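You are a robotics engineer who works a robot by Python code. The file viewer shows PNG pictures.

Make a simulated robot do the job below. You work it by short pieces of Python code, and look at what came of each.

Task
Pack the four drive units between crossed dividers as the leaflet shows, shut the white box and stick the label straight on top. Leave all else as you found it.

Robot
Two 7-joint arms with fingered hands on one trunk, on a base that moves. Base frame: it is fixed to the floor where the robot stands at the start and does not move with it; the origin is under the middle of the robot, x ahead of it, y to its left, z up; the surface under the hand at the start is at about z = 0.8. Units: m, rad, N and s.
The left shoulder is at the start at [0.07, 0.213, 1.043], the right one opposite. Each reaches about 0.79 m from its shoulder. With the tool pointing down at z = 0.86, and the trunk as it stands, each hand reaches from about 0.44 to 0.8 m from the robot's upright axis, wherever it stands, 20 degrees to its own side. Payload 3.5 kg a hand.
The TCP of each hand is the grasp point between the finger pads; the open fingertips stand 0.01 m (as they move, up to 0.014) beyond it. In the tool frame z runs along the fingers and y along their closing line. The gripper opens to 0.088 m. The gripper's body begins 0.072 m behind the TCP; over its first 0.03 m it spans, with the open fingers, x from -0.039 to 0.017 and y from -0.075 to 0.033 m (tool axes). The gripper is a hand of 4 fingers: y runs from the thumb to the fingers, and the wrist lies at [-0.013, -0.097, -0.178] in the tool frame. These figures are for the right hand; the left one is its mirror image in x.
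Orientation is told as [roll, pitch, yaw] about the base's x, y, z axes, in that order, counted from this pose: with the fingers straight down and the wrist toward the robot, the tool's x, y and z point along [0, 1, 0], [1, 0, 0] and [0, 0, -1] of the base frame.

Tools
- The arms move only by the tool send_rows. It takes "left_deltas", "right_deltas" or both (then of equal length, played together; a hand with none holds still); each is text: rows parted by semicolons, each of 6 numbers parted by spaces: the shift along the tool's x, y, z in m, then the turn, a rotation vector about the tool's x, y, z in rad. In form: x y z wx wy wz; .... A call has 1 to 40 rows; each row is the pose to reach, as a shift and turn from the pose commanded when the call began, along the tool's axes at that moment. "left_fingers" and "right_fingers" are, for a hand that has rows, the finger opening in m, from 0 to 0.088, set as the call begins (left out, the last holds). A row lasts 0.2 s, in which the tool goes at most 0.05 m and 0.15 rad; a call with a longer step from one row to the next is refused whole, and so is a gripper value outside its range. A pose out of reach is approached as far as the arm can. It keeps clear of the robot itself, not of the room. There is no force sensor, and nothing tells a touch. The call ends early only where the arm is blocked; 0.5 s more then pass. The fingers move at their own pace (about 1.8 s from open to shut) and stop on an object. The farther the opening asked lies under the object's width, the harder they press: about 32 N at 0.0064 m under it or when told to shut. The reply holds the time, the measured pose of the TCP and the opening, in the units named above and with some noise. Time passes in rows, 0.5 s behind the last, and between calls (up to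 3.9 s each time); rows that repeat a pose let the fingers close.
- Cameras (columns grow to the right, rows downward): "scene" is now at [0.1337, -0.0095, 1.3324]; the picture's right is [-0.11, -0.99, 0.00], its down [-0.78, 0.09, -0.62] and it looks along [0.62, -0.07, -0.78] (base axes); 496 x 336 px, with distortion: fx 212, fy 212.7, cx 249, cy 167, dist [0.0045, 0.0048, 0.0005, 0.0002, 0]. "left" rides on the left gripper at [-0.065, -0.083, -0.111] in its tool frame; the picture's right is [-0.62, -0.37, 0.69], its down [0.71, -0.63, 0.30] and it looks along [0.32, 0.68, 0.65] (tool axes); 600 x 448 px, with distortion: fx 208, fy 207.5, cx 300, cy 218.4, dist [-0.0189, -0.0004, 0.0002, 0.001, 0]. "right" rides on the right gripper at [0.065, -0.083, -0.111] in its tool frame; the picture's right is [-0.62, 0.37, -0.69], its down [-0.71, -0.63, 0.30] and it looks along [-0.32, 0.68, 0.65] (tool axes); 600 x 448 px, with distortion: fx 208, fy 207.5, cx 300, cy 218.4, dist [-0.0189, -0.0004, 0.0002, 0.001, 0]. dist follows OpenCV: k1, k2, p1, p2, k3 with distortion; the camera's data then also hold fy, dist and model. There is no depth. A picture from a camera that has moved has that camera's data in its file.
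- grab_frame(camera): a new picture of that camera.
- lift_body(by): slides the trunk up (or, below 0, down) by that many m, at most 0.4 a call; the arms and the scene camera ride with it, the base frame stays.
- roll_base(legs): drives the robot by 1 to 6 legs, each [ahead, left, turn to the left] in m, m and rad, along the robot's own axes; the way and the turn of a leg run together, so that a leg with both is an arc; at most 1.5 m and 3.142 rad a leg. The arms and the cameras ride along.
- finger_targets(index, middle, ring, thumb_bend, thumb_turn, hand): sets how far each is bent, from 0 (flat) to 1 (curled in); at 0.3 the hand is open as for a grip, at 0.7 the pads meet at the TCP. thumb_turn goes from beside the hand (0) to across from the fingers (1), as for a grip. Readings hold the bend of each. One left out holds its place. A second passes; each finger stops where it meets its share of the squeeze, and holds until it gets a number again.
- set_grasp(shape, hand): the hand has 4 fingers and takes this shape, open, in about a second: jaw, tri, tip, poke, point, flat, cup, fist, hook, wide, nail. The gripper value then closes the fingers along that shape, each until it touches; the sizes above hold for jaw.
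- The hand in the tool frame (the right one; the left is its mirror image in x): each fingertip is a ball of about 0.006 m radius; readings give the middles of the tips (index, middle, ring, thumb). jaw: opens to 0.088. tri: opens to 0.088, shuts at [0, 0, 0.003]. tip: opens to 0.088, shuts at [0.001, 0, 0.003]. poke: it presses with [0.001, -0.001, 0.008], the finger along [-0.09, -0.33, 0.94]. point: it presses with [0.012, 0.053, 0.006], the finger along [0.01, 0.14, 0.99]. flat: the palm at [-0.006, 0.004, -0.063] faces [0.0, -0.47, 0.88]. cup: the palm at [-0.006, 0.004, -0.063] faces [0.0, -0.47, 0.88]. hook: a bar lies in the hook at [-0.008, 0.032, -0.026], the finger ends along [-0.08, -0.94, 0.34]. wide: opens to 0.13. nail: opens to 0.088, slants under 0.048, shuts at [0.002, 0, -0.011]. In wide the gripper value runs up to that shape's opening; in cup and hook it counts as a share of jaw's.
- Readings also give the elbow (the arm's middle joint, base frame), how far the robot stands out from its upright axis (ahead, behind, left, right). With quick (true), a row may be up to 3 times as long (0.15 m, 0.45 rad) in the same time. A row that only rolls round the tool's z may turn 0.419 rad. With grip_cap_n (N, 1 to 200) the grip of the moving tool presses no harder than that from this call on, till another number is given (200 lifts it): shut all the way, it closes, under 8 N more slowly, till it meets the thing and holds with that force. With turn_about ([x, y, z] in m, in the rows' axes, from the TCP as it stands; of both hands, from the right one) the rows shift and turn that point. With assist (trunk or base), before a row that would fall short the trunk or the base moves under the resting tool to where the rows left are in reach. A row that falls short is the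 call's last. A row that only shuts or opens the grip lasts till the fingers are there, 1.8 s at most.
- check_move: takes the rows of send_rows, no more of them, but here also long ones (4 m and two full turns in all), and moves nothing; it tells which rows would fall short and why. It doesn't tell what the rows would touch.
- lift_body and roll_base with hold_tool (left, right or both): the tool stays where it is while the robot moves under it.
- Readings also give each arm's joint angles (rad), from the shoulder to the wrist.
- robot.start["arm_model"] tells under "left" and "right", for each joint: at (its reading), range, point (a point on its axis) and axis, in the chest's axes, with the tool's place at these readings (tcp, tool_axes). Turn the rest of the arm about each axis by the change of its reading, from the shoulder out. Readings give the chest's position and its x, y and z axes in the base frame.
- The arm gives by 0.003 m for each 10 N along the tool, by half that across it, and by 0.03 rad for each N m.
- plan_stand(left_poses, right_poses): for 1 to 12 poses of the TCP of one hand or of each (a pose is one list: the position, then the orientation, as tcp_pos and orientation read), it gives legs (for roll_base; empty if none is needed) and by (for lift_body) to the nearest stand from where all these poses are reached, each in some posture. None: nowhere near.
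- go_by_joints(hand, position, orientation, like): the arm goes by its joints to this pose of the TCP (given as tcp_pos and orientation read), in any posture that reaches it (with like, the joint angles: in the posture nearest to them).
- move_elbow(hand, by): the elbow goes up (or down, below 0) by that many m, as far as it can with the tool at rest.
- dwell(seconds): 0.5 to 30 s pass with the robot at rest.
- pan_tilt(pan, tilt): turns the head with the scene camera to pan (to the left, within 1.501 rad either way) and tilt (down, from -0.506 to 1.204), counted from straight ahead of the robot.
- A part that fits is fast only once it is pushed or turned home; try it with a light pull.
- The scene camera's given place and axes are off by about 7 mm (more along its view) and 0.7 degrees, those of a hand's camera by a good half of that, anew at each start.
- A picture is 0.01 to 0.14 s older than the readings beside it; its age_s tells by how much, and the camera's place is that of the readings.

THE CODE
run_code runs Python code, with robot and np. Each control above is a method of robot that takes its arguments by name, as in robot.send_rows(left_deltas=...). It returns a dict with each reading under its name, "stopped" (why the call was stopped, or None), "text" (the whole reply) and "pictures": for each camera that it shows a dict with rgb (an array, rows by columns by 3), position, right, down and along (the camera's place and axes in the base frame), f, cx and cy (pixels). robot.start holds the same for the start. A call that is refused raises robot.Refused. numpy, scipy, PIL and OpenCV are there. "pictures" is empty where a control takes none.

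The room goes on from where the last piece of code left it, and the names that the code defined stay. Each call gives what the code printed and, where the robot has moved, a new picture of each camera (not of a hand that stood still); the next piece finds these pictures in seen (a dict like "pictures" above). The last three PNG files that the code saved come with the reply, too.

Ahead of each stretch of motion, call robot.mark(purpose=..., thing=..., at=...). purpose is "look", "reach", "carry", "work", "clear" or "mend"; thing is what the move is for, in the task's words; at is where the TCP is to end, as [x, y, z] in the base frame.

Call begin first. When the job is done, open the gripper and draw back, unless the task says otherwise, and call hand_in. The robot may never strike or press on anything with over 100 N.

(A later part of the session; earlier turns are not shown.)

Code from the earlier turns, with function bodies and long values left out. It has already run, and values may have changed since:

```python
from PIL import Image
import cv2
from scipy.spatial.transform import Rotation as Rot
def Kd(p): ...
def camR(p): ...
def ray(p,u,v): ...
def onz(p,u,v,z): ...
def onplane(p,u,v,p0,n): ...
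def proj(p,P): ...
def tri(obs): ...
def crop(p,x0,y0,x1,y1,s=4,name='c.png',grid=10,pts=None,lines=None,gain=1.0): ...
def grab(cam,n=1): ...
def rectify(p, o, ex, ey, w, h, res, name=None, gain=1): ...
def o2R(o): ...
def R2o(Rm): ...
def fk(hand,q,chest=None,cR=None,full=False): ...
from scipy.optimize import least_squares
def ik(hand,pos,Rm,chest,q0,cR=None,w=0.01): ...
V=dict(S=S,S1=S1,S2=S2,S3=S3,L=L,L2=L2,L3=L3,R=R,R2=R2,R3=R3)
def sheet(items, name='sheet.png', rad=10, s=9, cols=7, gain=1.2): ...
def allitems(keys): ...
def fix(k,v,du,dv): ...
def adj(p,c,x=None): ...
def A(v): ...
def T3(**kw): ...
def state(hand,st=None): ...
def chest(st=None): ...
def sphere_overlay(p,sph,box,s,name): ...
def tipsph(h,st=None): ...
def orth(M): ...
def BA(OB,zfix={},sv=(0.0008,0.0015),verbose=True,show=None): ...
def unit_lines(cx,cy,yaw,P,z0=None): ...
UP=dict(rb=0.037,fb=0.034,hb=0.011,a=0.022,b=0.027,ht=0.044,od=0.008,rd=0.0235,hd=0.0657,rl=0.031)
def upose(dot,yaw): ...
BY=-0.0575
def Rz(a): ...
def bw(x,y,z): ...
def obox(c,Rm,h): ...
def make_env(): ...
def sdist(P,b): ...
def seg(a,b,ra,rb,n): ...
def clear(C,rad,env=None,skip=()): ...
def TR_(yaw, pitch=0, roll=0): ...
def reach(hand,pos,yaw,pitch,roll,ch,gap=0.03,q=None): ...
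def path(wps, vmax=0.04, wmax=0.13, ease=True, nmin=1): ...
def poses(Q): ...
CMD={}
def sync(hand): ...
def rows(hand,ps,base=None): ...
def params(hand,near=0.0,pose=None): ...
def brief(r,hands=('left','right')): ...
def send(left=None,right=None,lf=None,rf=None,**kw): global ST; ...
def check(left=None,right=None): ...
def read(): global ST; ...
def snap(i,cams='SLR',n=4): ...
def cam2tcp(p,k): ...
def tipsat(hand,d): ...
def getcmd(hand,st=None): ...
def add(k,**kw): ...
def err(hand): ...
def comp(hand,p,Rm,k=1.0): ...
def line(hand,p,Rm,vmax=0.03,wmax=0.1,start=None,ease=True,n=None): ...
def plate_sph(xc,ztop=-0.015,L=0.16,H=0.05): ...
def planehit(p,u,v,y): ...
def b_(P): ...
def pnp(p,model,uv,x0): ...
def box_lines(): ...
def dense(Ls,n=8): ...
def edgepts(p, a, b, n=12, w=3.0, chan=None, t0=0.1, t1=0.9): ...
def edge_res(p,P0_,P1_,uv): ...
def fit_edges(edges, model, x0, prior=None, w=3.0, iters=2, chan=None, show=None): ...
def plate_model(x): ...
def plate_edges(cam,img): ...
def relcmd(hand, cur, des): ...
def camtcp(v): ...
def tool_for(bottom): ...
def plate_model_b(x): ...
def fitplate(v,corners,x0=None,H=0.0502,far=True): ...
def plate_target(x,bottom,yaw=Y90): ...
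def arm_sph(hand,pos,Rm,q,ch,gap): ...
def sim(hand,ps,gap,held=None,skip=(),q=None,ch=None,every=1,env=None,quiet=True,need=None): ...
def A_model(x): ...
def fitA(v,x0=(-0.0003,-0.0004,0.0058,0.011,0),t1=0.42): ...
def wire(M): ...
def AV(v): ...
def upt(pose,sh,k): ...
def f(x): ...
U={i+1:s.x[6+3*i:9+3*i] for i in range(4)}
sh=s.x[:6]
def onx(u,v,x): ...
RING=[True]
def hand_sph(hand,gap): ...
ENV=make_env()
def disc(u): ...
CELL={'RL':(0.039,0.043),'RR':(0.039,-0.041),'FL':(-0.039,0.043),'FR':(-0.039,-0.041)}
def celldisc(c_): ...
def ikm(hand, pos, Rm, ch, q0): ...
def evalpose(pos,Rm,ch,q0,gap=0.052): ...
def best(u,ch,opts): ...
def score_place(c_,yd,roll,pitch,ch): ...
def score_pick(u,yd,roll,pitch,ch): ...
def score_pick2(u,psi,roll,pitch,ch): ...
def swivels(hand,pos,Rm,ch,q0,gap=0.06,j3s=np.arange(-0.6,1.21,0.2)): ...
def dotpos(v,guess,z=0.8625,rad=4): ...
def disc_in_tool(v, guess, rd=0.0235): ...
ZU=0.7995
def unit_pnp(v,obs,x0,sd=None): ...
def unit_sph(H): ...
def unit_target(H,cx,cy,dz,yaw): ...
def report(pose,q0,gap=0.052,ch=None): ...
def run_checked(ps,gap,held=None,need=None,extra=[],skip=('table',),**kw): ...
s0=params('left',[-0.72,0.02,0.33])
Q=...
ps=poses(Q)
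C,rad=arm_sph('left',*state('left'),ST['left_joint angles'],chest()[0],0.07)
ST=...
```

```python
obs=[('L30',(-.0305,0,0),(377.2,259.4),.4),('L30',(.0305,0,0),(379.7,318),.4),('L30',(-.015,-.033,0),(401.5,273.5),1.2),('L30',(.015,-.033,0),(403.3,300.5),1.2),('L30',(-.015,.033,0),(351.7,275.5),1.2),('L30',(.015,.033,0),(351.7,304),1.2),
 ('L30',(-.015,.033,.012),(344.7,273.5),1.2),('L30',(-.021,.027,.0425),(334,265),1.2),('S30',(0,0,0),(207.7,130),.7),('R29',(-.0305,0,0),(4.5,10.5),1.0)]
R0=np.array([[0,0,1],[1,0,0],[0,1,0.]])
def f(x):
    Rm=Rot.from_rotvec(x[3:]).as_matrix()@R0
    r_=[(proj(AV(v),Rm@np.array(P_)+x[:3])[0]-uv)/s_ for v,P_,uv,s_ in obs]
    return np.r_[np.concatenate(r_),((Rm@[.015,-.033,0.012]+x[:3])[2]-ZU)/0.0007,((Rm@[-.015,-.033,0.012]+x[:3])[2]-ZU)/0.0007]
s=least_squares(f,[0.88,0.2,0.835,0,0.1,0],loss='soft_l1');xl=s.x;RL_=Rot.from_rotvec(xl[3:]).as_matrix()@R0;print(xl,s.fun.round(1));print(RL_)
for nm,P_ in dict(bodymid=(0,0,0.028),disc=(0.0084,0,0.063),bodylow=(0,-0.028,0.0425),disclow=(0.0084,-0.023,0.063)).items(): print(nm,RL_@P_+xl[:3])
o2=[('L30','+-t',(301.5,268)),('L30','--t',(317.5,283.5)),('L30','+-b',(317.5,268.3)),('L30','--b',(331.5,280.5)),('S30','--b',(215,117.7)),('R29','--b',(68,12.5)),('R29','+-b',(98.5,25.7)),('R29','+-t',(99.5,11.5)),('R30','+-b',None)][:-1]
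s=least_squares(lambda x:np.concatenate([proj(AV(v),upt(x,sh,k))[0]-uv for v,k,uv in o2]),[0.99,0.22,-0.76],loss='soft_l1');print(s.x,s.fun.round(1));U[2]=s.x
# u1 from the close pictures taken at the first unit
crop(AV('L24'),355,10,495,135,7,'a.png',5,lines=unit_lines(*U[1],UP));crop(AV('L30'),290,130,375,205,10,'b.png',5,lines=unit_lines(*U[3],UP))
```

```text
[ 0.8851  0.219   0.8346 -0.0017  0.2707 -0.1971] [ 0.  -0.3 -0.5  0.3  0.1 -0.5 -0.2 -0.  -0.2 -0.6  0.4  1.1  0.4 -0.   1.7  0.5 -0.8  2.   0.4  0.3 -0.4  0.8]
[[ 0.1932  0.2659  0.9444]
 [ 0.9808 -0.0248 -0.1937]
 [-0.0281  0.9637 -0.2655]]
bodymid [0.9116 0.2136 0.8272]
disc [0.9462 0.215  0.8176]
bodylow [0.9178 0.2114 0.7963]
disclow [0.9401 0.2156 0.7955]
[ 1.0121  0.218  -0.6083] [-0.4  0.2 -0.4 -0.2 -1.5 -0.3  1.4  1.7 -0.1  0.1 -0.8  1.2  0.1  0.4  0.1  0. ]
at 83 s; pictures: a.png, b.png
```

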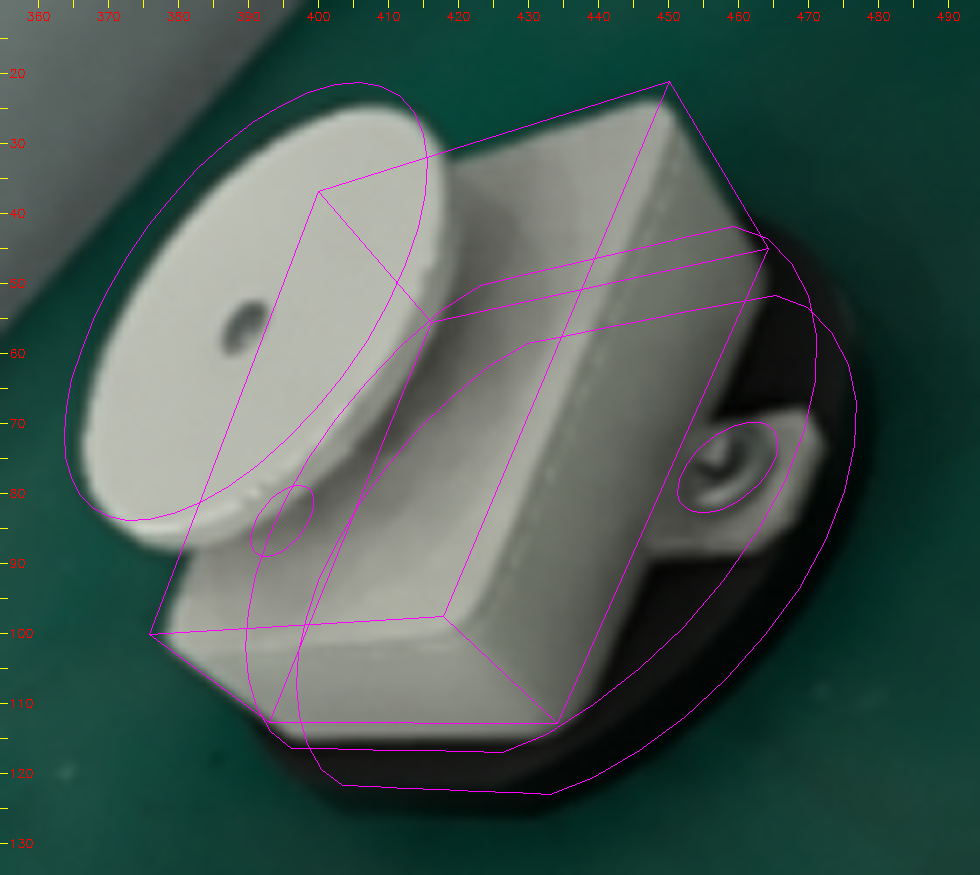

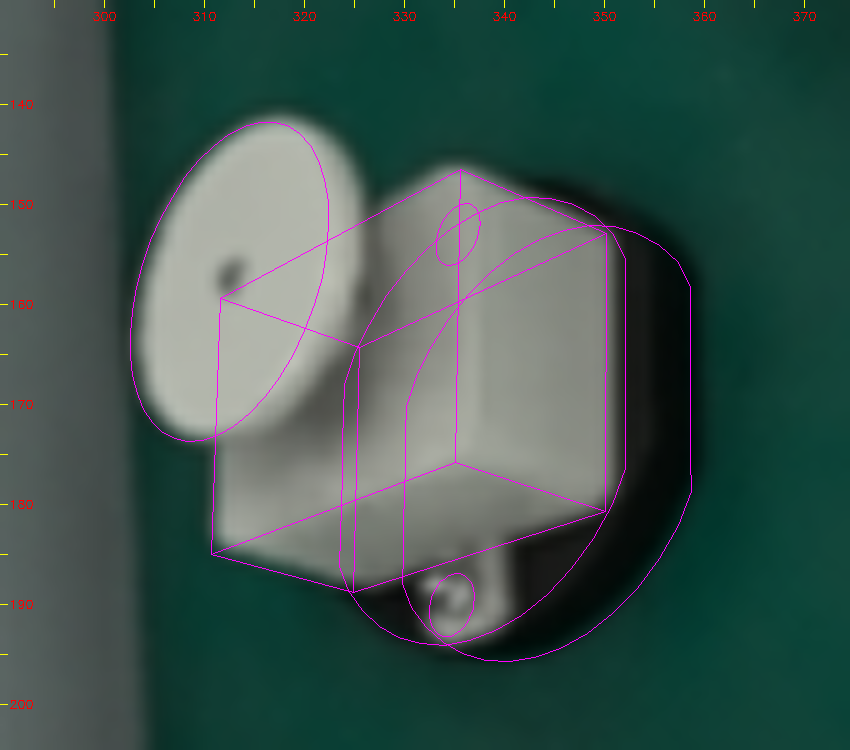

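```python
RING[0]=True
axd=np.array([0.9444,-0.1937,0]);axd/=np.linalg.norm(axd);xu=np.cross([0,0,1],axd);PSI=np.arctan2(xu[1],xu[0]);print(PSI)
cb=np.array([0.8845,0.219,0.8342]);tilt=0.2
def upose_lying(a):
    # a: angle of the axis above the level; returns bottom centre and rotation while it rolls over its flat
    zax=lambda a:axd*np.cos(a)+np.array([0,0,np.sin(a)]);yax=lambda a:np.cross(zax(a),xu)
    e1=cb+zax(-tilt)*0.012-yax(-tilt)*0.033
    if a<=0: o=e1-zax(a)*0.012+yax(a)*0.033
    else: o=e1-axd*0.012+yax(a)*0.033
    return o,np.c_[xu,yax(a),zax(a)]
PIN=np.array([0,0.002,0.034])
def pin(a): o,Rm=upose_lying(a);return o+Rm@PIN
print([pin(a).round(4) for a in(-0.2,0,0.785,np.pi/2)],upose_lying(np.pi/2)[0])
ENV['rack']=obox([0.7495,0.271,0.808],Rz(-0.058),[0.046,0.061,0.01]);ENV['u2']=obox([*U[2][:2],0.831],Rz(U[2][2]),[0.034,0.032,0.032])
TIPOFF=np.array([-0.0025,0,0.003])
ch=chest()[0]
for roll in(-0.15,-0.25,-0.35):
    for a in(-0.2,np.pi/2):
        Rm=TR_(PSI,-0.02,roll);pos=pin(a)-Rm@TIPOFF;q,e,cl=evalpose(pos,Rm,ch,[1.6,0.1,0.3,0.9,0.3,0,0.8],0.088)
        print(roll,a,q.round(2),'%.4f'%e,{k:round(v,3) for k,v in sorted(cl.items(),key=lambda kv:kv[1])[:5]})
```

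```text
1.3684981473968185
[array([0.9175, 0.2122, 0.8294]), array([0.9111, 0.2135, 0.8345]), array([0.8772, 0.2205, 0.8483]), array([0.8436, 0.2274, 0.8335])] [0.8455 0.227  0.7995]
-0.15 -0.2 [ 1.33 -0.31 -0.53  0.36  0.4  -0.94  1.51] 0.0001 {'leaflet': -0.004, 'wings': 0.011, 'table': 0.026, 'u2': 0.05, 'lid': 0.05}
-0.15 1.5707963267948966 [ 1.67 -0.16  0.31  1.06  0.99 -0.22  1.14] 0.0000 {'wings': 0.024, 'table': 0.03, 'rack': 0.03, 'lid': 0.047, 'leaflet': 0.051}
-0.25 -0.2 [ 1.39 -0.3  -0.19  0.48  0.72 -0.64  1.26] 0.0000 {'leaflet': 0.01, 'wings': 0.012, 'table': 0.024, 'lid': 0.046, 'u2': 0.052}
-0.25 1.5707963267948966 [ 1.7  -0.12  0.35  1.18  0.97 -0.07  1.25] 0.0000 {'wings': 0.009, 'table': 0.028, 'rack': 0.029, 'lid': 0.041, 'leaflet': 0.048}
-0.35 -0.2 [ 1.44 -0.23  0.18  0.57  0.91 -0.29  1.11] 0.0000 {'leaflet': 0.017, 'wings': 0.02, 'table': 0.021, 'u2': 0.052, 'lid': 0.054}
-0.35 1.5707963267948966 [ 1.71 -0.09  0.36  1.27  0.96  0.07  1.36] 0.0000 {'wings': -0.005, 'table': 0.026, 'rack': 0.029, 'lid': 0.039, 'leaflet': 0.041}
at 83 s; pictures: none, as the robot has not moved
```

```python
U[1]=np.array([0.9345,0.3845,0.806])
ZG=0.836  # fingertip centres on the body, 6 mm under its top edge
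def body_pose(xy,psi,pitch,roll,z=ZG):
    Rm=TR_(psi,pitch,roll);return np.r_[xy[:2],z]-Rm@[0.0003,0,0.003],Rm
def show(nm,pose,ch,q0,gap,drop=()):
    q,e,cl=evalpose(*pose,ch,q0,gap);print(' ',nm,q.round(2),'%.4f'%e,{k:round(v,3) for k,v in sorted(cl.items(),key=lambda kv:kv[1])[:7] if k not in('table',)+tuple(drop) and v<0.05})
for ch in([0.276,0.009,1.212],):
    ch=np.array(ch);print(ch);RING[0]=True
    for roll in(-0.15,-0.25):
        for a in(-0.2,np.pi/2):
            Rm=TR_(PSI,-0.02,roll);show('tip %.2f %.1f'%(roll,a),(pin(a)-Rm@TIPOFF,Rm),ch,[1.6,0.1,0.3,0.9,0.3,0,0.8],0.088)
    RING[0]=False
    for roll in(0,0.1): show('u4 up %.1f'%roll,body_pose([0.8455,0.227],PSI,0.03,roll),ch,[1.6,0.1,0.3,0.9,0.3,0,0.8],0.07)
    show('u1',body_pose(U[1],U[1][2],0.03,-0.2),ch,[1.6,0.3,0.3,0.9,0.3,0,0.5],0.07)
    for roll,pitch in((-0.35,-0.12),(-0.45,-0.15)): show('u2',body_pose(U[2],U[2][2]+np.pi/2,pitch,roll),ch,[1.6,0.1,0.3,0.9,0.3,0,0.5],0.07,('u2',))
    show('u3',body_pose(U[3],U[3][2]+np.pi/2,-0.06,0.05),ch,[1.6,-0.2,0,0.9,0.3,0,0],0.075)
    qb=[1.8,-0.3,0.5,2.0,0.3,0.7,-0.4]
    for c_,xy,pitch,roll,gap in(('RL',(0.040,0.044),0.03,0,0.05),('RL',(0.040,0.044),0.03,0.1,0.05),('FL',(-0.045,0.046),0.03,-0.2,0.05),('RR',(0.040,-0.042),-0.06,0.05,0.06),('FR',(-0.043,-0.042),-0.12,-0.35,0.06)):
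        show(c_,body_pose(bw(*xy,0),BY-np.pi/4,pitch,roll,ZG+0.003),ch,qb,gap,('wings',))
```

```text
[0.276 0.009 1.212]
  tip -0.15 -0.2 [ 1.45 -0.31 -0.09  0.57  0.81 -0.64  1.15] 0.0000 {'wings': 0.03, 'leaflet': 0.033, 'lid': 0.042, 'u2': 0.05}
  tip -0.15 1.6 [ 1.73 -0.13  0.34  1.24  0.98 -0.15  1.23] 0.0000 {'wings': 0.027, 'rack': 0.03, 'lid': 0.05}
  tip -0.25 -0.2 [ 1.51 -0.23  0.22  0.69  0.95 -0.31  1.08] 0.0000 {'wings': 0.039, 'leaflet': 0.044}
  tip -0.25 1.6 [ 1.75 -0.11  0.36  1.33  0.97 -0.02  1.34] 0.0000 {'wings': 0.012, 'rack': 0.029, 'lid': 0.044}
  u4 up 0.0 [ 1.69 -0.17  0.27  1.04  0.97 -0.4   1.04] 0.0000 {'rack': 0.046}
  u4 up 0.1 [ 1.63 -0.24  0.13  0.89  0.95 -0.61  0.96] 0.0000 {'rack': 0.047}
  u1 [ 1.67  0.32  0.19  0.95  0.32 -0.05  0.37] 0.0000 {}
  u2 [ 1.27 -0.19 -0.51  0.25  0.29 -0.5   1.31] 0.0001 {'leaflet': -0.017, 'back': 0.016, 'wings': 0.035}
  u2 [ 1.34 -0.12  0.22  0.36  0.59 -0.04  0.71] 0.0000 {'leaflet': 0.0, 'back': 0.016, 'wings': 0.04}
  u3 [ 1.66 -0.29  0.11  0.92  0.16 -0.03 -0.02] 0.0000 {'lid': 0.034}
  RL [ 1.94 -0.12  0.47  2.18  0.05  0.72 -0.64] 0.0000 {'lid': 0.0, 'bback': 0.001, 'divA': 0.003, 'divB': 0.007, 'bleft': 0.013, 'leaflet': 0.028}
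  RL [ 1.96 -0.22  0.52  2.19  0.22  0.79 -0.48] 0.0000 {'divA': 0.002, 'bback': 0.003, 'lid': 0.004, 'divB': 0.006, 'bleft': 0.014}
  FL [ 1.78  0.08  0.44  2.36 -0.2   0.83 -0.94] 0.0000 {'divB': -0.001, 'bleft': 0.006, 'leaflet': 0.008, 'divA': 0.008, 'bfront': 0.01}
  RR [ 1.89 -0.35  0.68  2.03  0.38  0.78 -0.32] 0.0000 {'divB': 0.003, 'bback': 0.003, 'lid': 0.003, 'bright': 0.005, 'divA': 0.006}
  FR [ 1.67 -0.08  0.47  2.19 -0.44  0.83 -0.98] 0.0000 {'divB': -0.001, 'divA': -0.0, 'bfront': 0.011, 'bright': 0.012, 'leaflet': 0.019}
at 83 s; pictures: none, as the robot has not moved
```

```python
import inspect
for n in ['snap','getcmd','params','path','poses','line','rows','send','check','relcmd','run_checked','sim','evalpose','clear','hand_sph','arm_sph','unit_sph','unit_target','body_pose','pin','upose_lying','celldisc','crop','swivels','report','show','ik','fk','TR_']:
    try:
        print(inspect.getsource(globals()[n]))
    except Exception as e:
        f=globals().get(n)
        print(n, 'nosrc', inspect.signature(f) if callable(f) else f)
```

```text
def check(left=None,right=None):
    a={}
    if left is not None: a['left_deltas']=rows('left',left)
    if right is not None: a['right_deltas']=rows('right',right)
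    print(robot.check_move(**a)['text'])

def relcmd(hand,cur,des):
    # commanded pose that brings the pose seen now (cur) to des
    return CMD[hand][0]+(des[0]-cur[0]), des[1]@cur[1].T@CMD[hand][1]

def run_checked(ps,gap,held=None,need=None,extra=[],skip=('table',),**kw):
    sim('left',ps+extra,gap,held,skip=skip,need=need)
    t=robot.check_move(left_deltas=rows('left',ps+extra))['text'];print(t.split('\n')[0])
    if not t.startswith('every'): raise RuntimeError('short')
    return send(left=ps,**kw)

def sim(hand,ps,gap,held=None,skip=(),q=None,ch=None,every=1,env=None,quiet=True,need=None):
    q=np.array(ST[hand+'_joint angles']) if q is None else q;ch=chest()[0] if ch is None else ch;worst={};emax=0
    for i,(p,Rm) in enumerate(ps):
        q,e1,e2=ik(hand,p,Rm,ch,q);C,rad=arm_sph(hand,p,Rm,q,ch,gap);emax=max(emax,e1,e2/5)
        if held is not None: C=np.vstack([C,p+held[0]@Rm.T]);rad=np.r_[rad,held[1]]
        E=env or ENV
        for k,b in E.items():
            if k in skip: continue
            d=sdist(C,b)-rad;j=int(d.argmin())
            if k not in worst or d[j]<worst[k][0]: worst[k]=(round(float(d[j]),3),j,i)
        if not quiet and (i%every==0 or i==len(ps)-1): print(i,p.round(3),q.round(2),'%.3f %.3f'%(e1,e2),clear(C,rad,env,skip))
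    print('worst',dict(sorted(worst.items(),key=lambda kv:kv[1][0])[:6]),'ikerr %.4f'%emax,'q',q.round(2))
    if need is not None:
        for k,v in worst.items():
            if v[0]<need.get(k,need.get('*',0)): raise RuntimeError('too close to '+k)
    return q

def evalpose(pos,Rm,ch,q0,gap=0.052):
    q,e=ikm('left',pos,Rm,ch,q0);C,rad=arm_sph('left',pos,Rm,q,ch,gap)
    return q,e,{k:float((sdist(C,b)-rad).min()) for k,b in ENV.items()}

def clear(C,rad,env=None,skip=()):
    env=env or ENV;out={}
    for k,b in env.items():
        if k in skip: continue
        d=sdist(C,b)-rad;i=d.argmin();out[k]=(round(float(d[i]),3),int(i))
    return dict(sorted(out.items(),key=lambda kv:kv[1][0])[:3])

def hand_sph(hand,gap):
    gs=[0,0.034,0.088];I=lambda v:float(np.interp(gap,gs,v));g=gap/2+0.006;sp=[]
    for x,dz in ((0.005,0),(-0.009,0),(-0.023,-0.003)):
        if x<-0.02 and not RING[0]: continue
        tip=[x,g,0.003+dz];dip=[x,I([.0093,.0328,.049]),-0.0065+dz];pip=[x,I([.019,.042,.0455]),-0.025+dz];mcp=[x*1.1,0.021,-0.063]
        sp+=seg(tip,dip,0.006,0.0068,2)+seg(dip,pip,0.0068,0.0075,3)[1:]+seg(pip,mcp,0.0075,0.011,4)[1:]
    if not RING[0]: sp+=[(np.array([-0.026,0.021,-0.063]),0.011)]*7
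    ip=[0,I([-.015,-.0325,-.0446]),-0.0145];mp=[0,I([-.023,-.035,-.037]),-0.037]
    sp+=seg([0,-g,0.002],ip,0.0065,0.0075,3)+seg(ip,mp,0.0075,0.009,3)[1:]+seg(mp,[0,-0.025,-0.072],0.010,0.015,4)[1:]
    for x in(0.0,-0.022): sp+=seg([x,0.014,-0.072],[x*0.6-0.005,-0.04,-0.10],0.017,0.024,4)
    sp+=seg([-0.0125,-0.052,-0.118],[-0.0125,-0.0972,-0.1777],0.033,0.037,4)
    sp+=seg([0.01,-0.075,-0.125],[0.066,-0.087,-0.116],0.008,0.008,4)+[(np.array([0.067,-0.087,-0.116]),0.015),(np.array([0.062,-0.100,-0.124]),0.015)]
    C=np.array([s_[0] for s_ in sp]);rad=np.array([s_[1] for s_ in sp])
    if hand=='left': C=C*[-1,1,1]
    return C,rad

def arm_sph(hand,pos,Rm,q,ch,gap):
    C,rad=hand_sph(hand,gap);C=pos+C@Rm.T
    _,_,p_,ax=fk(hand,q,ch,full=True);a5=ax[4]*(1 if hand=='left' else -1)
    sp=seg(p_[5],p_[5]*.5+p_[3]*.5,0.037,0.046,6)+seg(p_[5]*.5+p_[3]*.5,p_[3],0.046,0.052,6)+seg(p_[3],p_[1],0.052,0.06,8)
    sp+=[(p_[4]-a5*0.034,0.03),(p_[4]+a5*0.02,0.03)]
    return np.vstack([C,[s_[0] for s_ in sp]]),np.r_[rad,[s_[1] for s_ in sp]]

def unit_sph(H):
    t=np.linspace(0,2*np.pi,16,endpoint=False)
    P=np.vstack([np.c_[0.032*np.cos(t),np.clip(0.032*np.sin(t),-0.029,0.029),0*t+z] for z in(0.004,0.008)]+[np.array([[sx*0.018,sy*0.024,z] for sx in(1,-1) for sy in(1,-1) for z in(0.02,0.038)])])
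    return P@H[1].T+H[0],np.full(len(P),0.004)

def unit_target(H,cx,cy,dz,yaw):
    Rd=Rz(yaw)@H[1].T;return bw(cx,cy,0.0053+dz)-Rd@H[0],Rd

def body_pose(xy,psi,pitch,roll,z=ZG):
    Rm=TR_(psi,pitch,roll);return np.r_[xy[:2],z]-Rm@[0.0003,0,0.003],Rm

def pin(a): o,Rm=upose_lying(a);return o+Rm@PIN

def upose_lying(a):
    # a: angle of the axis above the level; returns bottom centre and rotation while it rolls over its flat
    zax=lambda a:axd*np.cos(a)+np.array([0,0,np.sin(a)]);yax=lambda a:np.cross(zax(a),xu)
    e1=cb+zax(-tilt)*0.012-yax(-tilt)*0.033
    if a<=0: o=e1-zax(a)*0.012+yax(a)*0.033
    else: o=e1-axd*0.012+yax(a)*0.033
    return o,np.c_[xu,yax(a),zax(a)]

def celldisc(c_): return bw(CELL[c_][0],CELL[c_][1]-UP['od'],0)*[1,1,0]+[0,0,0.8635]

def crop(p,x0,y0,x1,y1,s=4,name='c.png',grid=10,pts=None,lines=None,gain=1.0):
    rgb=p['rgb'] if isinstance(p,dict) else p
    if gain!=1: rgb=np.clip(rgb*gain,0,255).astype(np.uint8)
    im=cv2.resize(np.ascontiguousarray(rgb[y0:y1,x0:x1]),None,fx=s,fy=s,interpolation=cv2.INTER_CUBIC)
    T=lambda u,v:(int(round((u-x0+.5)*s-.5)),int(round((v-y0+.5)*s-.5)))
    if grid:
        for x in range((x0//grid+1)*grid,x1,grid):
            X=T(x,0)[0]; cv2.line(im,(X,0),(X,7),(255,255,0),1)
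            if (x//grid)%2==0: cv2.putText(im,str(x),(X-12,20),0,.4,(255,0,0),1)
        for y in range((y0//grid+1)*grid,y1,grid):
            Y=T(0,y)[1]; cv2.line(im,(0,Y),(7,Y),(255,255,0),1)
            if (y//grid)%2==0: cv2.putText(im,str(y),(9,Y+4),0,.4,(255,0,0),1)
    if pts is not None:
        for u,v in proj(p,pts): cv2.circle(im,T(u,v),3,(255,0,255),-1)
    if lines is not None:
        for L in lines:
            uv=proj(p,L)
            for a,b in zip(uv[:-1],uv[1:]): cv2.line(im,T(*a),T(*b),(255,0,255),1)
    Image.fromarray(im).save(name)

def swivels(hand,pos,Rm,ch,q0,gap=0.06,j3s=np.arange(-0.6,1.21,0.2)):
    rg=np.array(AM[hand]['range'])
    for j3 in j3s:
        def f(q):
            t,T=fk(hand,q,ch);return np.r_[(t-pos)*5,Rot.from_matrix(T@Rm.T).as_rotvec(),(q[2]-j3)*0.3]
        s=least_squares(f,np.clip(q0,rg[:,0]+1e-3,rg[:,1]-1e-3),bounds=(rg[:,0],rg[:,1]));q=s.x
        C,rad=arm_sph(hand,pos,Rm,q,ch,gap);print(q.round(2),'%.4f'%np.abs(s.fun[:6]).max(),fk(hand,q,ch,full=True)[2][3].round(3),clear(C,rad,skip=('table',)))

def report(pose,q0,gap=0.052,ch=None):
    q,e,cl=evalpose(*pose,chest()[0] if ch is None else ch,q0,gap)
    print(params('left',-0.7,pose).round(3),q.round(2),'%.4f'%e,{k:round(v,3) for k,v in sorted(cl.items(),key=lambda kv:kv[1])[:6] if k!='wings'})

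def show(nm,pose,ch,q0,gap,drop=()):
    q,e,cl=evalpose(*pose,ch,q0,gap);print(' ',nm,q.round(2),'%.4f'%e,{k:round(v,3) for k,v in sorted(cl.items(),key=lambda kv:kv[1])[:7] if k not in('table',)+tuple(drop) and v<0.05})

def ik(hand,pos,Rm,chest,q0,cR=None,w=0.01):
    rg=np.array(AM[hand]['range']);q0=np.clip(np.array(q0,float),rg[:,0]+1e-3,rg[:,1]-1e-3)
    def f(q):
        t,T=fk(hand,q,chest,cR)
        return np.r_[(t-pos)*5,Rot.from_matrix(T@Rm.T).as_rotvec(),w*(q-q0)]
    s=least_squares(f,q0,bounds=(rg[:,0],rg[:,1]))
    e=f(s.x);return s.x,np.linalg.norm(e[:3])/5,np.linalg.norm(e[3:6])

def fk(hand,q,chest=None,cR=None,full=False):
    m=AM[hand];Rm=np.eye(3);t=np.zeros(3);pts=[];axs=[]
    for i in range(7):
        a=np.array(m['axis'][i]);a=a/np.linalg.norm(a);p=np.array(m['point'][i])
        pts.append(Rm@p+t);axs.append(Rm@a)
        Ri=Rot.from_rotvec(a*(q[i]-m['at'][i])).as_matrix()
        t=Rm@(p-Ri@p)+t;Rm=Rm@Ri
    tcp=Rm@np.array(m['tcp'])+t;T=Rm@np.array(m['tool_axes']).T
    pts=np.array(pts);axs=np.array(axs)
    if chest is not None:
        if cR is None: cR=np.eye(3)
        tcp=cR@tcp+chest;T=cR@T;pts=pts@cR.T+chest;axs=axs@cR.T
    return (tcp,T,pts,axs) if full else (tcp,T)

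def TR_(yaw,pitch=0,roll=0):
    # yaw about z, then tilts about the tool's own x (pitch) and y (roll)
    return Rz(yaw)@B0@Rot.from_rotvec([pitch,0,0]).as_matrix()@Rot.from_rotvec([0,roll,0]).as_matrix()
at 83 s; pictures: none, as the robot has not moved
```

```python
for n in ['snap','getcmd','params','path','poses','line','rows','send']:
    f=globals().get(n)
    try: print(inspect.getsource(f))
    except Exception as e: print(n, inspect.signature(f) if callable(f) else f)
snap(31,['scene','left','right'])
print([k for k in V if k.endswith('31')])
for k in 'SLR':
    Image.fromarray(cv2.resize(V[k+'31']['rgb'],None,fx=2,fy=2,interpolation=cv2.INTER_CUBIC)).save(k+'.png')
```

```text
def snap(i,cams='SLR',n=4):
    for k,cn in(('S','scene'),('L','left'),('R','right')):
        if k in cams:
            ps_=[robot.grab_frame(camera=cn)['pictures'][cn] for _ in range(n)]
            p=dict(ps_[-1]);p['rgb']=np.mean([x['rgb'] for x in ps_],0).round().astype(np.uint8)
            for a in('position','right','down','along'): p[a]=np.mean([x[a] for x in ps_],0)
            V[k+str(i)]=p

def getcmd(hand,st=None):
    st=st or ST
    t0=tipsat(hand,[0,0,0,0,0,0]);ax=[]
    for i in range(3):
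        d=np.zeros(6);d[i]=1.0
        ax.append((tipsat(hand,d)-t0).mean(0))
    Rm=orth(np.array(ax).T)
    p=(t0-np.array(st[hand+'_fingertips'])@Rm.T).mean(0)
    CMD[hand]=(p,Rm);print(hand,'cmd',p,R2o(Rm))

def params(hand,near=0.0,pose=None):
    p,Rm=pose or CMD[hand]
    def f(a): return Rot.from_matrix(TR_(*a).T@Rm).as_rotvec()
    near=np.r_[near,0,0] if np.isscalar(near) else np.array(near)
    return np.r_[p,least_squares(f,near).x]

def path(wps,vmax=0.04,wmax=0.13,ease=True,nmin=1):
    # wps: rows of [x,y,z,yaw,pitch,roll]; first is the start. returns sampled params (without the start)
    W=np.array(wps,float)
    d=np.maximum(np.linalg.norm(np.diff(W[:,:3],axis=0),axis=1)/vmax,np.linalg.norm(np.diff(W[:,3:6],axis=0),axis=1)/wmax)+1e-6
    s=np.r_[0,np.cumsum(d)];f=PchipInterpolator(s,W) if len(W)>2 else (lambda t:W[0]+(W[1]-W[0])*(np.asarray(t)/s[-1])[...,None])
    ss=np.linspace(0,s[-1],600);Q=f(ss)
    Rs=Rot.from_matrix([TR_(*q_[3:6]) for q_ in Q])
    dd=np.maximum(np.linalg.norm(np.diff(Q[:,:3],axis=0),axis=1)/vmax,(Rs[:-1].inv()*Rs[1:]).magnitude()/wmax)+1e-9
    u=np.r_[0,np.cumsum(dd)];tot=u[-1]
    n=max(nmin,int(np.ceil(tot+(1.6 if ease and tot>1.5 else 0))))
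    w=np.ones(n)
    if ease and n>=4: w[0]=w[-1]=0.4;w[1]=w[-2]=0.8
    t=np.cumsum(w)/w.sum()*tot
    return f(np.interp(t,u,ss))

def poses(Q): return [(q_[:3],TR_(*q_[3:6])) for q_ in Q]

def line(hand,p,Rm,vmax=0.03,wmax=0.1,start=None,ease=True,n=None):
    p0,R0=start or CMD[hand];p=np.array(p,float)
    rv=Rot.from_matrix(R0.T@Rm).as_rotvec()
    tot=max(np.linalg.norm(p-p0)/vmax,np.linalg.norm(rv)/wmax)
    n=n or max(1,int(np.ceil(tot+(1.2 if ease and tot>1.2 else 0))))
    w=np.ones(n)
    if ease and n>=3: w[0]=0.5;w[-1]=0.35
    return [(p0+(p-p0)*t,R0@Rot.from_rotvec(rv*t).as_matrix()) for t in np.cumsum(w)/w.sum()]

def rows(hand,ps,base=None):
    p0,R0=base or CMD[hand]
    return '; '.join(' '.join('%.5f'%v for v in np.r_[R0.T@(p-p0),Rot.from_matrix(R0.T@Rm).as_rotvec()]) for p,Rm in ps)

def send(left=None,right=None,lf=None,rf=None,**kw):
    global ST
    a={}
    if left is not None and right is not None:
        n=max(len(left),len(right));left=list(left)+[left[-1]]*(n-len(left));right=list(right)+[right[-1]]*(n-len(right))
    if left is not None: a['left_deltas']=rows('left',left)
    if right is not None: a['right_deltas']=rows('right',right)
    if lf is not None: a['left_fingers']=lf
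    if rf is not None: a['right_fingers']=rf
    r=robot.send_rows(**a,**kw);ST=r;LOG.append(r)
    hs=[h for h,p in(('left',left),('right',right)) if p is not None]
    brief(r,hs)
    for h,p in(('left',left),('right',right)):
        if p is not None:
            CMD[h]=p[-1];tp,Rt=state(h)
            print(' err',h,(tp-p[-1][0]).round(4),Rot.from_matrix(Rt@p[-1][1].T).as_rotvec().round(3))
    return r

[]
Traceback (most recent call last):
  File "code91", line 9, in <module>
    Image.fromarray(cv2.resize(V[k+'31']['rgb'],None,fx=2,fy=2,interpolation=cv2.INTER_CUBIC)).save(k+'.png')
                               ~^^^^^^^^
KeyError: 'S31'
at 83 s; pictures: none, as the robot has not moved
```

```python
snap(31,'SLR')
for k in 'SLR':
    Image.fromarray(cv2.resize(V[k+'31']['rgb'],None,fx=2,fy=2,interpolation=cv2.INTER_CUBIC)).save(k+'.png')
print([k for k in V])
```

```text
['S', 'S1', 'S2', 'S3', 'L', 'L2', 'L3', 'R', 'R2', 'R3', 'S4', 'L4', 'R4', 'S5', 'L5', 'L6', 'S7', 'L7', 'S8', 'L8', 'S9', 'L9', 'L10', 'L11', 'S11', 'L12', 'L13', 'L14', 'L15', 'S16', 'L16', 'S17', 'L17', 'S18', 'L18', 'L19', 'L20', 'L21', 'L22', 'L23', 'S24', 'L24', 'L25', 'L26', 'L27', 'L28', 'S29', 'L29', 'R29', 'S30', 'L30', 'R30', 'S31', 'L31', 'R31']
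at 83 s; pictures: S.png, L.png, R.png
```

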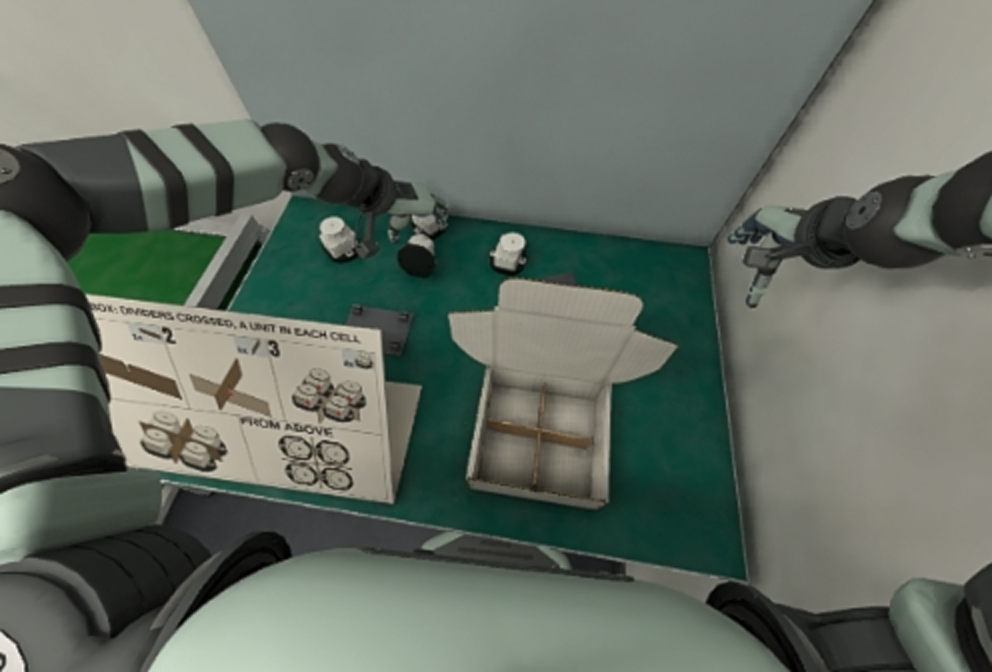

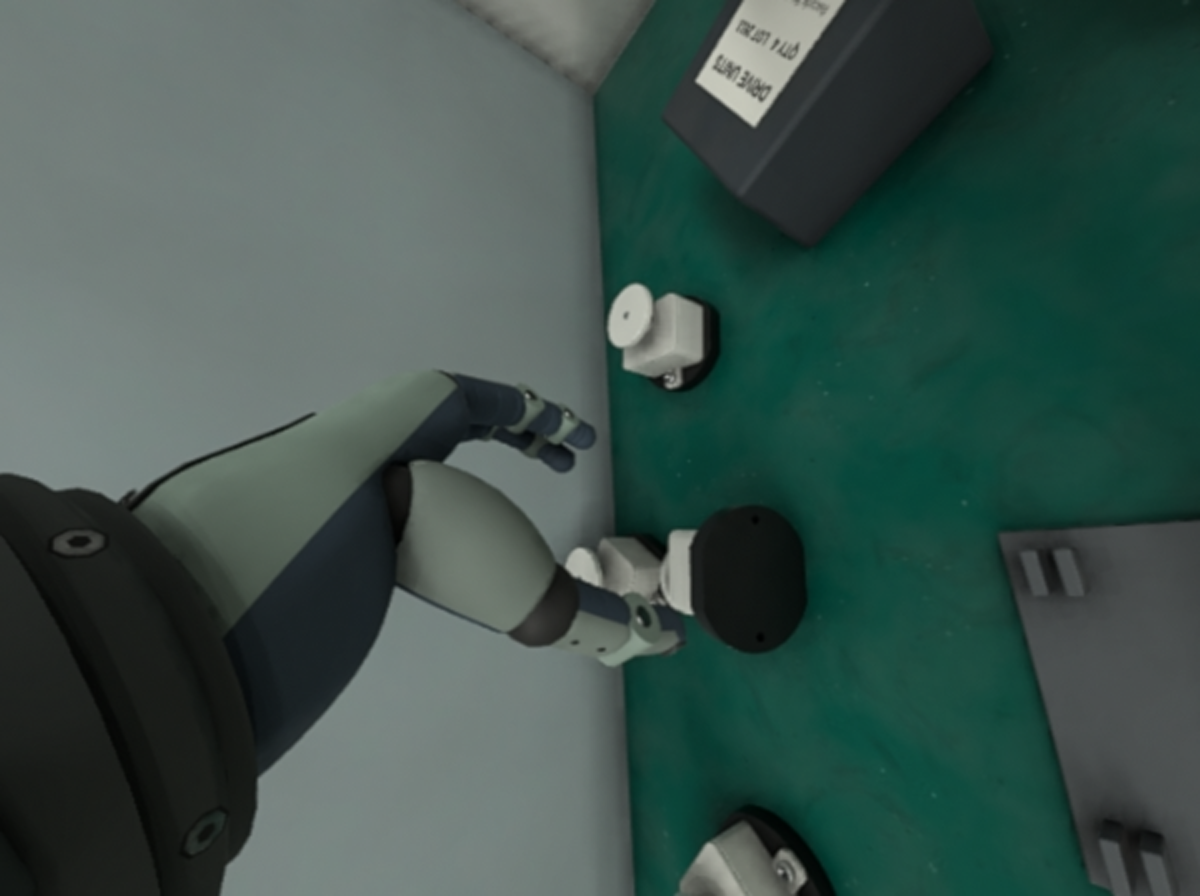

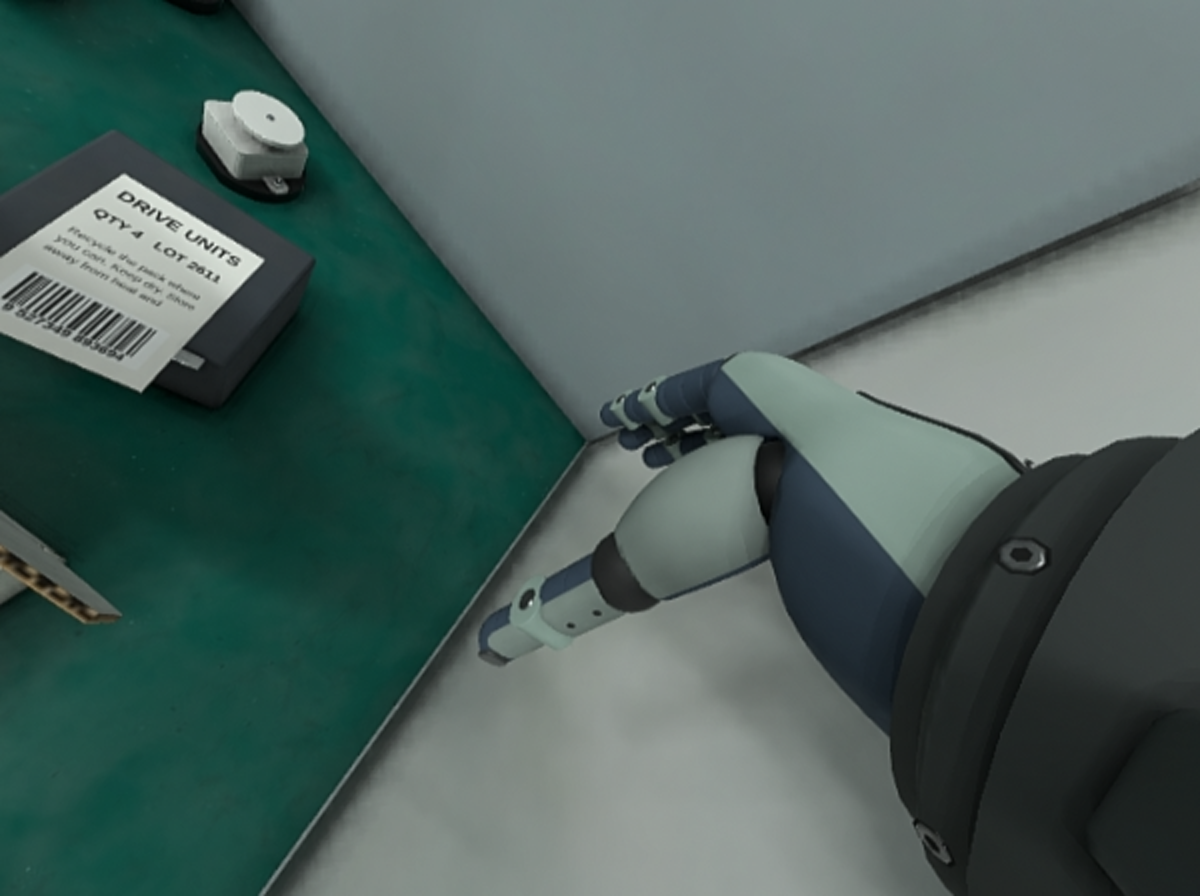

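```python
ch0=chest()[0];q0=np.array(ST['left_joint angles'])
print(fk('left',q0,ch0,full=True)[2].round(3))
chn=ch0+[0.025,0,0]
RING[0]=True
cur=(CMD['left'][0]+[0.025,0,0],CMD['left'][1])
C,rad=arm_sph('left',cur[0],cur[1],q0,chn,0.07);print(clear(C,rad))
def pinpose(a,roll=-0.2,pitch=-0.02):
    Rm=TR_(PSI,pitch,roll);return pin(a)-Rm@TIPOFF,Rm
p0,R0=pinpose(-0.2)
W=[params('left',-1.0,cur),[0.905,0.20,0.95,0.2,0,0.0],np.r_[p0+[-0.012,0.002,0.07],PSI,-0.02,-0.2],np.r_[p0,PSI,-0.02,-0.2]]
ps=poses(path(W,wmax=0.14));print(len(ps))
q=sim('left',ps,0.088,q=q0,ch=chn,quiet=False,every=2,skip=('table',))
ps2=[pinpose(a) for a in np.linspace(-0.2,np.pi/2,12)]
q=sim('left',ps2,0.044,q=q,ch=chn,quiet=False,every=2,skip=())
```

```text
[[0.319 0.156 1.212]
 [0.319 0.223 1.212]
 [0.387 0.277 1.231]
 [0.563 0.384 1.263]
 [0.741 0.275 1.181]
 [0.783 0.252 1.127]
 [0.81  0.231 1.085]]
{'u2': (0.101, 14), 'leaflet': (0.108, 54), 'back': (0.119, 15)}
21
0 [0.891 0.189 0.948] [ 1.83  0.64  0.96  1.45  0.46 -0.1  -1.67] 0.000 0.000 {'u2': (0.101, 14), 'leaflet': (0.106, 54), 'back': (0.112, 14)}
2 [0.895 0.191 0.949] [ 1.82  0.62  1.    1.45  0.55  0.02 -1.44] 0.000 0.000 {'u2': (0.092, 14), 'back': (0.102, 14), 'leaflet': (0.108, 54)}
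4 [0.9   0.194 0.95 ] [ 1.8   0.59  1.04  1.44  0.66  0.13 -1.17] 0.000 0.000 {'u2': (0.086, 7), 'back': (0.097, 14), 'leaflet': (0.109, 54)}
6 [0.903 0.196 0.95 ] [ 1.78  0.55  1.09  1.42  0.78  0.24 -0.9 ] 0.000 0.000 {'u2': (0.081, 7), 'back': (0.096, 14), 'leaflet': (0.11, 54)}
8 [0.905 0.199 0.95 ] [ 1.76  0.5   1.14  1.39  0.92  0.32 -0.61] 0.000 0.000 {'u2': (0.079, 7), 'back': (0.097, 0), 'leaflet': (0.111, 54)}
10 [0.905 0.202 0.949] [ 1.74  0.44  1.18  1.34  1.07  0.39 -0.31] 0.000 0.000 {'u2': (0.078, 0), 'back': (0.1, 0), 'leaflet': (0.11, 55)}
12 [0.904 0.205 0.946] [ 1.7   0.37  1.21  1.25  1.22  0.43 -0.02] 0.000 0.000 {'u2': (0.078, 0), 'back': (0.106, 0), 'leaflet': (0.108, 55)}
14 [0.904 0.209 0.939] [1.66 0.27 1.24 1.12 1.36 0.45 0.25] 0.000 0.000 {'u2': (0.079, 0), 'leaflet': (0.103, 56), 'back': (0.116, 0)}
16 [0.903 0.212 0.927] [1.6  0.15 1.24 0.91 1.46 0.44 0.47] 0.000 0.000 {'u2': (0.08, 0), 'leaflet': (0.091, 60), 'wings': (0.112, 51)}
18 [0.906 0.214 0.878] [ 1.48 -0.02  1.14  0.56  1.39  0.37  0.52] 0.000 0.000 {'leaflet': (0.056, 57), 'u2': (0.061, 0), 'wings': (0.07, 52)}
20 [0.915 0.213 0.832] [ 1.29 -0.15  1.54  0.09  1.11  0.7   0.03] 0.000 0.001 {'leaflet': (0.016, 57), 'wings': (0.025, 55), 'u2': (0.052, 4)}
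worst {'leaflet': (0.016, 57, 20), 'wings': (0.025, 55, 20), 'u2': (0.052, 4, 20), 'lid': (0.055, 56, 20), 'back': (0.096, 14, 5), 'rack': (0.099, 18, 20)} ikerr 0.0002 q [ 1.29 -0.15  1.54  0.09  1.11  0.7   0.03]
0 [0.915 0.213 0.832] [ 1.29 -0.15  1.55  0.08  1.11  0.71  0.02] 0.000 0.000 {'leaflet': (0.016, 57), 'table': (0.025, 7), 'wings': (0.025, 55)}
2 [0.904 0.215 0.841] [ 1.32 -0.    1.5   0.42  1.3   0.73  0.28] 0.000 0.000 {'leaflet': (0.023, 57), 'table': (0.034, 7), 'wings': (0.046, 54)}
4 [0.89  0.218 0.848] [1.34 0.09 1.52 0.62 1.41 0.77 0.43] 0.000 0.000 {'leaflet': (0.026, 57), 'table': (0.041, 7), 'wings': (0.057, 52)}
6 [0.875 0.221 0.851] [1.4  0.13 1.33 0.81 1.47 0.61 0.63] 0.000 0.000 {'leaflet': (0.037, 57), 'table': (0.044, 7), 'wings': (0.062, 51)}
8 [0.86  0.224 0.848] [1.45 0.16 1.19 0.97 1.47 0.5  0.78] 0.000 0.000 {'table': (0.041, 7), 'leaflet': (0.043, 56), 'rack': (0.049, 14)}
10 [0.846 0.227 0.841] [1.47 0.18 1.14 1.07 1.47 0.49 0.87] 0.000 0.000 {'table': (0.034, 7), 'rack': (0.034, 14), 'leaflet': (0.041, 56)}
11 [0.841 0.228 0.836] [1.46 0.19 1.13 1.1  1.47 0.5  0.89] 0.000 0.000 {'rack': (0.026, 14), 'table': (0.029, 7), 'leaflet': (0.038, 55)}
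worst {'leaflet': (0.016, 57, 0), 'table': (0.025, 7, 0), 'wings': (0.025, 55, 0), 'rack': (0.026, 14, 11), 'u2': (0.043, 0, 0), 'lid': (0.055, 56, 0)} ikerr 0.0001 q [1.46 0.19 1.13 1.1  1.47 0.5  0.89]
at 83 s; pictures: none, as the robot has not moved
```

```python
print(robot.start['text'][:1800])
CRG=[np.eye(3)]
_fk0=globals().get('_fk0',fk)
def fk(hand,q,chest=None,cR=None,full=False): return _fk0(hand,q,chest,CRG[0] if cR is None else cR,full)
th=lambda i:U[i][2]
KP={'piv':pinpose(-0.2,-0.2),
 'u1':body_pose(U[1],th(1),0,-0.2),
 'u2':body_pose(U[2],th(2)+np.pi/2,-0.1,-0.3),
 'u3':body_pose(U[3],th(3)+np.pi/2,-0.1,0.0),
 'RL':body_pose(bw(0.042,0.044,0),BY-np.pi/4,0,0.1),
 'FL':body_pose(bw(-0.042,0.044,0),BY-np.pi/4,0,-0.1),
 'RR':body_pose(bw(0.042,-0.044,0),BY-np.pi/4,0,0.0),
 'FR':body_pose(bw(-0.042,-0.044,0),BY-np.pi/4,0,-0.2)}
r=robot.plan_stand(left_poses=[list(map(float,np.r_[p,R2o(Rm)])) for p,Rm in KP.values()]);print(r['text'])
```

```text
clock: 0.0
left_tcp_pos: [0.4298, 0.1861, 0.9173]
left_orientation: [0.001, 0.0, -0.001]
left_finger_gap: 0.0874
left_shape: jaw
left_bend: [0.3, 0.3, 0.3, 0.3, 0.97]
left_fingertips: [[-0.0043, 0.0483, 0.0015], [0.0083, 0.0497, 0.0033], [0.0235, 0.0502, 0.0], [0.0, -0.0502, 0.0]]
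left_joint angles: [2.964, 0.073, 0.129, 2.403, 0.145, 0.079, 0.045]
left_elbow: [0.1496, 0.2295, 1.3282]
right_tcp_pos: [0.4913, -0.2808, 0.8952]
right_orientation: [0.0, 0.002, 0.001]
right_finger_gap: 0.0876
right_shape: jaw
right_bend: [0.3, 0.3, 0.3, 0.3, 0.97]
right_fingertips: [[0.0047, 0.0492, 0.0017], [-0.0089, 0.0501, 0.0034], [-0.0233, 0.0504, -0.0006], [0.0002, -0.0499, 0.0014]]
right_joint angles: [2.744, 0.115, -0.258, 2.142, -0.166, 0.042, -0.237]
right_elbow: [0.2101, -0.2508, 1.3021]
trunk travel left (down, up): [-0.607, 0.233]
robot x, y, heading: [-0.0008, 0.0024, 0.001]
stands out: [0.555, 0.265, 0.282, 0.342]
chest position: [0.0026, -0.0019, 1.0431]
chest axes: [[1.0, 0.0, -0.0024], [0.0, 1.0, 0.0003], [0.0024, -0.0003, 1.0]]
head pan, tilt: [-0.113, 0.895]
legs: [[0.15, 0.075, 0.0]]
by: 0.0
at 83 s; pictures: scene
```

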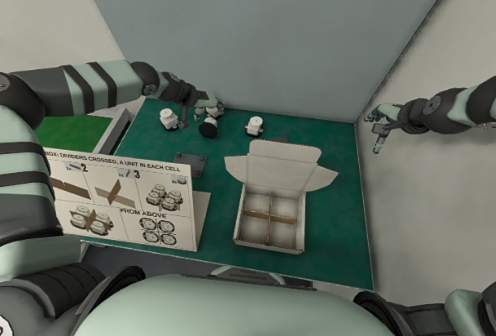

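```python
bx,by,bh=ST['robot x, y, heading']
def asif(pose,st):
    Rr=Rz(bh-st[2]);p=Rr@(pose[0]-np.r_[st[0],st[1],st[3]])+[bx,by,0];return p,Rr@pose[1]
def stance_ch(st): return np.r_[st[0]+0.004,st[1]+0.001,ch0[2]+st[3]],Rz(st[2])
def test(st,names=None):
    print('stance',st)
    for nm,pose in KP.items():
        if names and nm not in names: continue
        P=params('left',0,pose);up=P+[-0.03,0,0.09,0,0,0]
        if nm in CELL: up=P+[0,0,0.12,0,0,0]
        a=asif((up[:3],TR_(*up[3:])),st);b=asif(pose,st)
        t=robot.check_move(left_deltas=rows('left',[a,b]))['text'].split('\n')[0]
        c_,cR=stance_ch(st);CRG[0]=cR
        q=q0
        for pp in line('left',up[:3],TR_(*up[3:]),0.1,0.3)+[pose]: q,e1,e2=ik('left',pp[0],pp[1],c_,q)
        C,rad=arm_sph('left',pose[0],pose[1],q,c_,0.052);CRG[0]=np.eye(3)
        print(' ',nm,q.round(2),'%.4f'%e1,{k:v[0] for k,v in clear(C,rad,{k:ENV[k] for k in('leaflet','wings','back')}).items()},t[:150])
RING[0]=False
for st in [(0.273,0.009,0,0),(0.27,0.02,-0.15,0),(0.262,0.03,-0.3,0)]: test(st)
```

```text
stance (0.273, 0.009, 0, 0)
  piv [ 1.39 -0.24  0.31  0.4   1.1  -0.34  0.82] 0.0002 {'leaflet': 0.018, 'wings': 0.023, 'back': 0.1} every row is in reach
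  u1 [ 1.44  0.6   1.13  0.9   0.69  0.31 -0.34] 0.0000 {'leaflet': 0.027, 'back': 0.099, 'wings': 0.214} every row is in reach
  u2 [ 1.14 -0.01  2.19  0.2   0.11  0.81 -1.34] 0.0019 {'leaflet': -0.012, 'back': 0.019, 'wings': 0.048} every row is in reach
  u3 [ 1.43  0.1   1.1   0.92  0.52  0.3  -0.93] 0.0000 {'leaflet': 0.04, 'wings': 0.047, 'back': 0.062} every row is in reach
  RL [ 1.67  0.17  0.83  2.18  0.5   0.88 -0.81] 0.0000 {'leaflet': -0.002, 'wings': 0.003, 'back': 0.369} every row is in reach
  FL [ 1.55  0.3   0.76  2.37  0.21  0.98 -1.03] 0.0001 {'leaflet': 0.007, 'wings': 0.079, 'back': 0.379} left hand would fall short: row 1, 2 (row 1: joint 4 at its end (1 is at the shoulder); short by 0.069 m and 0.052 rad; another posture of the arm rea
  RR [ 1.63 -0.05  0.94  1.98  0.59  0.74 -0.64] 0.0000 {'wings': -0.0, 'leaflet': 0.039, 'back': 0.366} every row is in reach
  FR [ 1.59 -0.03  0.85  2.18  0.37  0.86 -0.61] 0.0000 {'leaflet': 0.024, 'wings': 0.074, 'back': 0.366} every row is in reach
stance (0.27, 0.02, -0.15, 0)
  piv [1.49 0.09 0.78 0.74 1.25 0.12 0.8 ] 0.0000 {'leaflet': 0.054, 'wings': 0.064, 'back': 0.1} every row is in reach
  u1 [ 1.51  0.84  1.03  1.12  0.68  0.37 -0.23] 0.0000 {'leaflet': 0.044, 'back': 0.099, 'wings': 0.218} every row is in reach
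  u2 [ 1.31  0.23  1.33  0.46  0.8   0.54 -0.17] 0.0001 {'back': 0.019, 'leaflet': 0.023, 'wings': 0.079} every row is in reach
  u3 [ 1.48  0.31  1.06  1.13  0.52  0.4  -0.82] 0.0000 {'leaflet': 0.059, 'back': 0.062, 'wings': 0.065} every row is in reach
  RL [ 1.7   0.21  0.76  2.25  0.55  0.96 -0.63] 0.0000 {'wings': 0.003, 'leaflet': 0.005, 'back': 0.338} every row is in reach
  FL [ 1.55  0.36  0.68  2.42  0.12  1.09 -1.01] 0.0001 {'leaflet': -0.006, 'wings': 0.079, 'back': 0.345} left hand would fall short: row 1, 2 (row 1: joint 4 at its end (1 is at the shoulder); short by 0.09 m and 0.105 rad; another posture of the arm reac
  RR [ 1.66  0.02  0.9   2.05  0.64  0.8  -0.49] 0.0000 {'wings': -0.0, 'leaflet': 0.054, 'back': 0.34} every row is in reach
  FR [ 1.65 -0.02  0.78  2.23  0.38  0.94 -0.43] 0.0000 {'leaflet': 0.046, 'wings': 0.07, 'back': 0.342} every row is in reach
stance (0.262, 0.03, -0.3, 0)
  piv [1.55 0.31 0.76 0.97 1.25 0.15 0.93] 0.0000 {'leaflet': 0.071, 'wings': 0.083, 'back': 0.1} every row is in reach
  u1 [ 1.57  1.06  0.94  1.25  0.66  0.41 -0.18] 0.0000 {'leaflet': 0.055, 'back': 0.099, 'wings': 0.22} every row is in reach
  u2 [1.38 0.48 1.19 0.75 0.88 0.55 0.08] 0.0000 {'back': 0.019, 'leaflet': 0.044, 'wings': 0.106} every row is in reach
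  u3 [ 1.52  0.51  1.02  1.28  0.52  0.46 -0.75] 0.0000 {'back': 0.062, 'leaflet': 0.069, 'wings': 0.075} every row is in reach
  RL [ 1.71  0.3   0.72  2.31  0.62  1.03 -0.5 ] 0.0000 {'wings': 0.003, 'leaflet': 0.012, 'back': 0.316} left hand would fall short: row 1 (row 1: joint 4 at its end (1 is at the shoulder); short by 0.024 m and 0.035 rad; another posture of the arm reache
  FL [ 1.48  0.53  0.64  2.47 -0.1   1.18 -1.24] 0.0004 {'leaflet': -0.019, 'wings': 0.079, 'back': 0.328} left hand would fall short: row 1, 2 (row 1: joint 4 at its end (1 is at the shoulder); short by 0.101 m and 0.157 rad; another posture of the arm rea
  RR [ 1.67  0.12  0.87  2.11  0.68  0.86 -0.37] 0.0000 {'wings': -0.0, 'leaflet': 0.065, 'back': 0.322} every row is in reach
  FR [ 1.69  0.01  0.72  2.28  0.4   1.01 -0.27] 0.0001 {'leaflet': 0.065, 'wings': 0.069, 'back': 0.329} left hand would fall short: row 1 (row 1: joint 4 at its end (1 is at the shoulder); short by 0.014 m and 0.017 rad; another posture of the arm reache
at 83 s; pictures: scene
```

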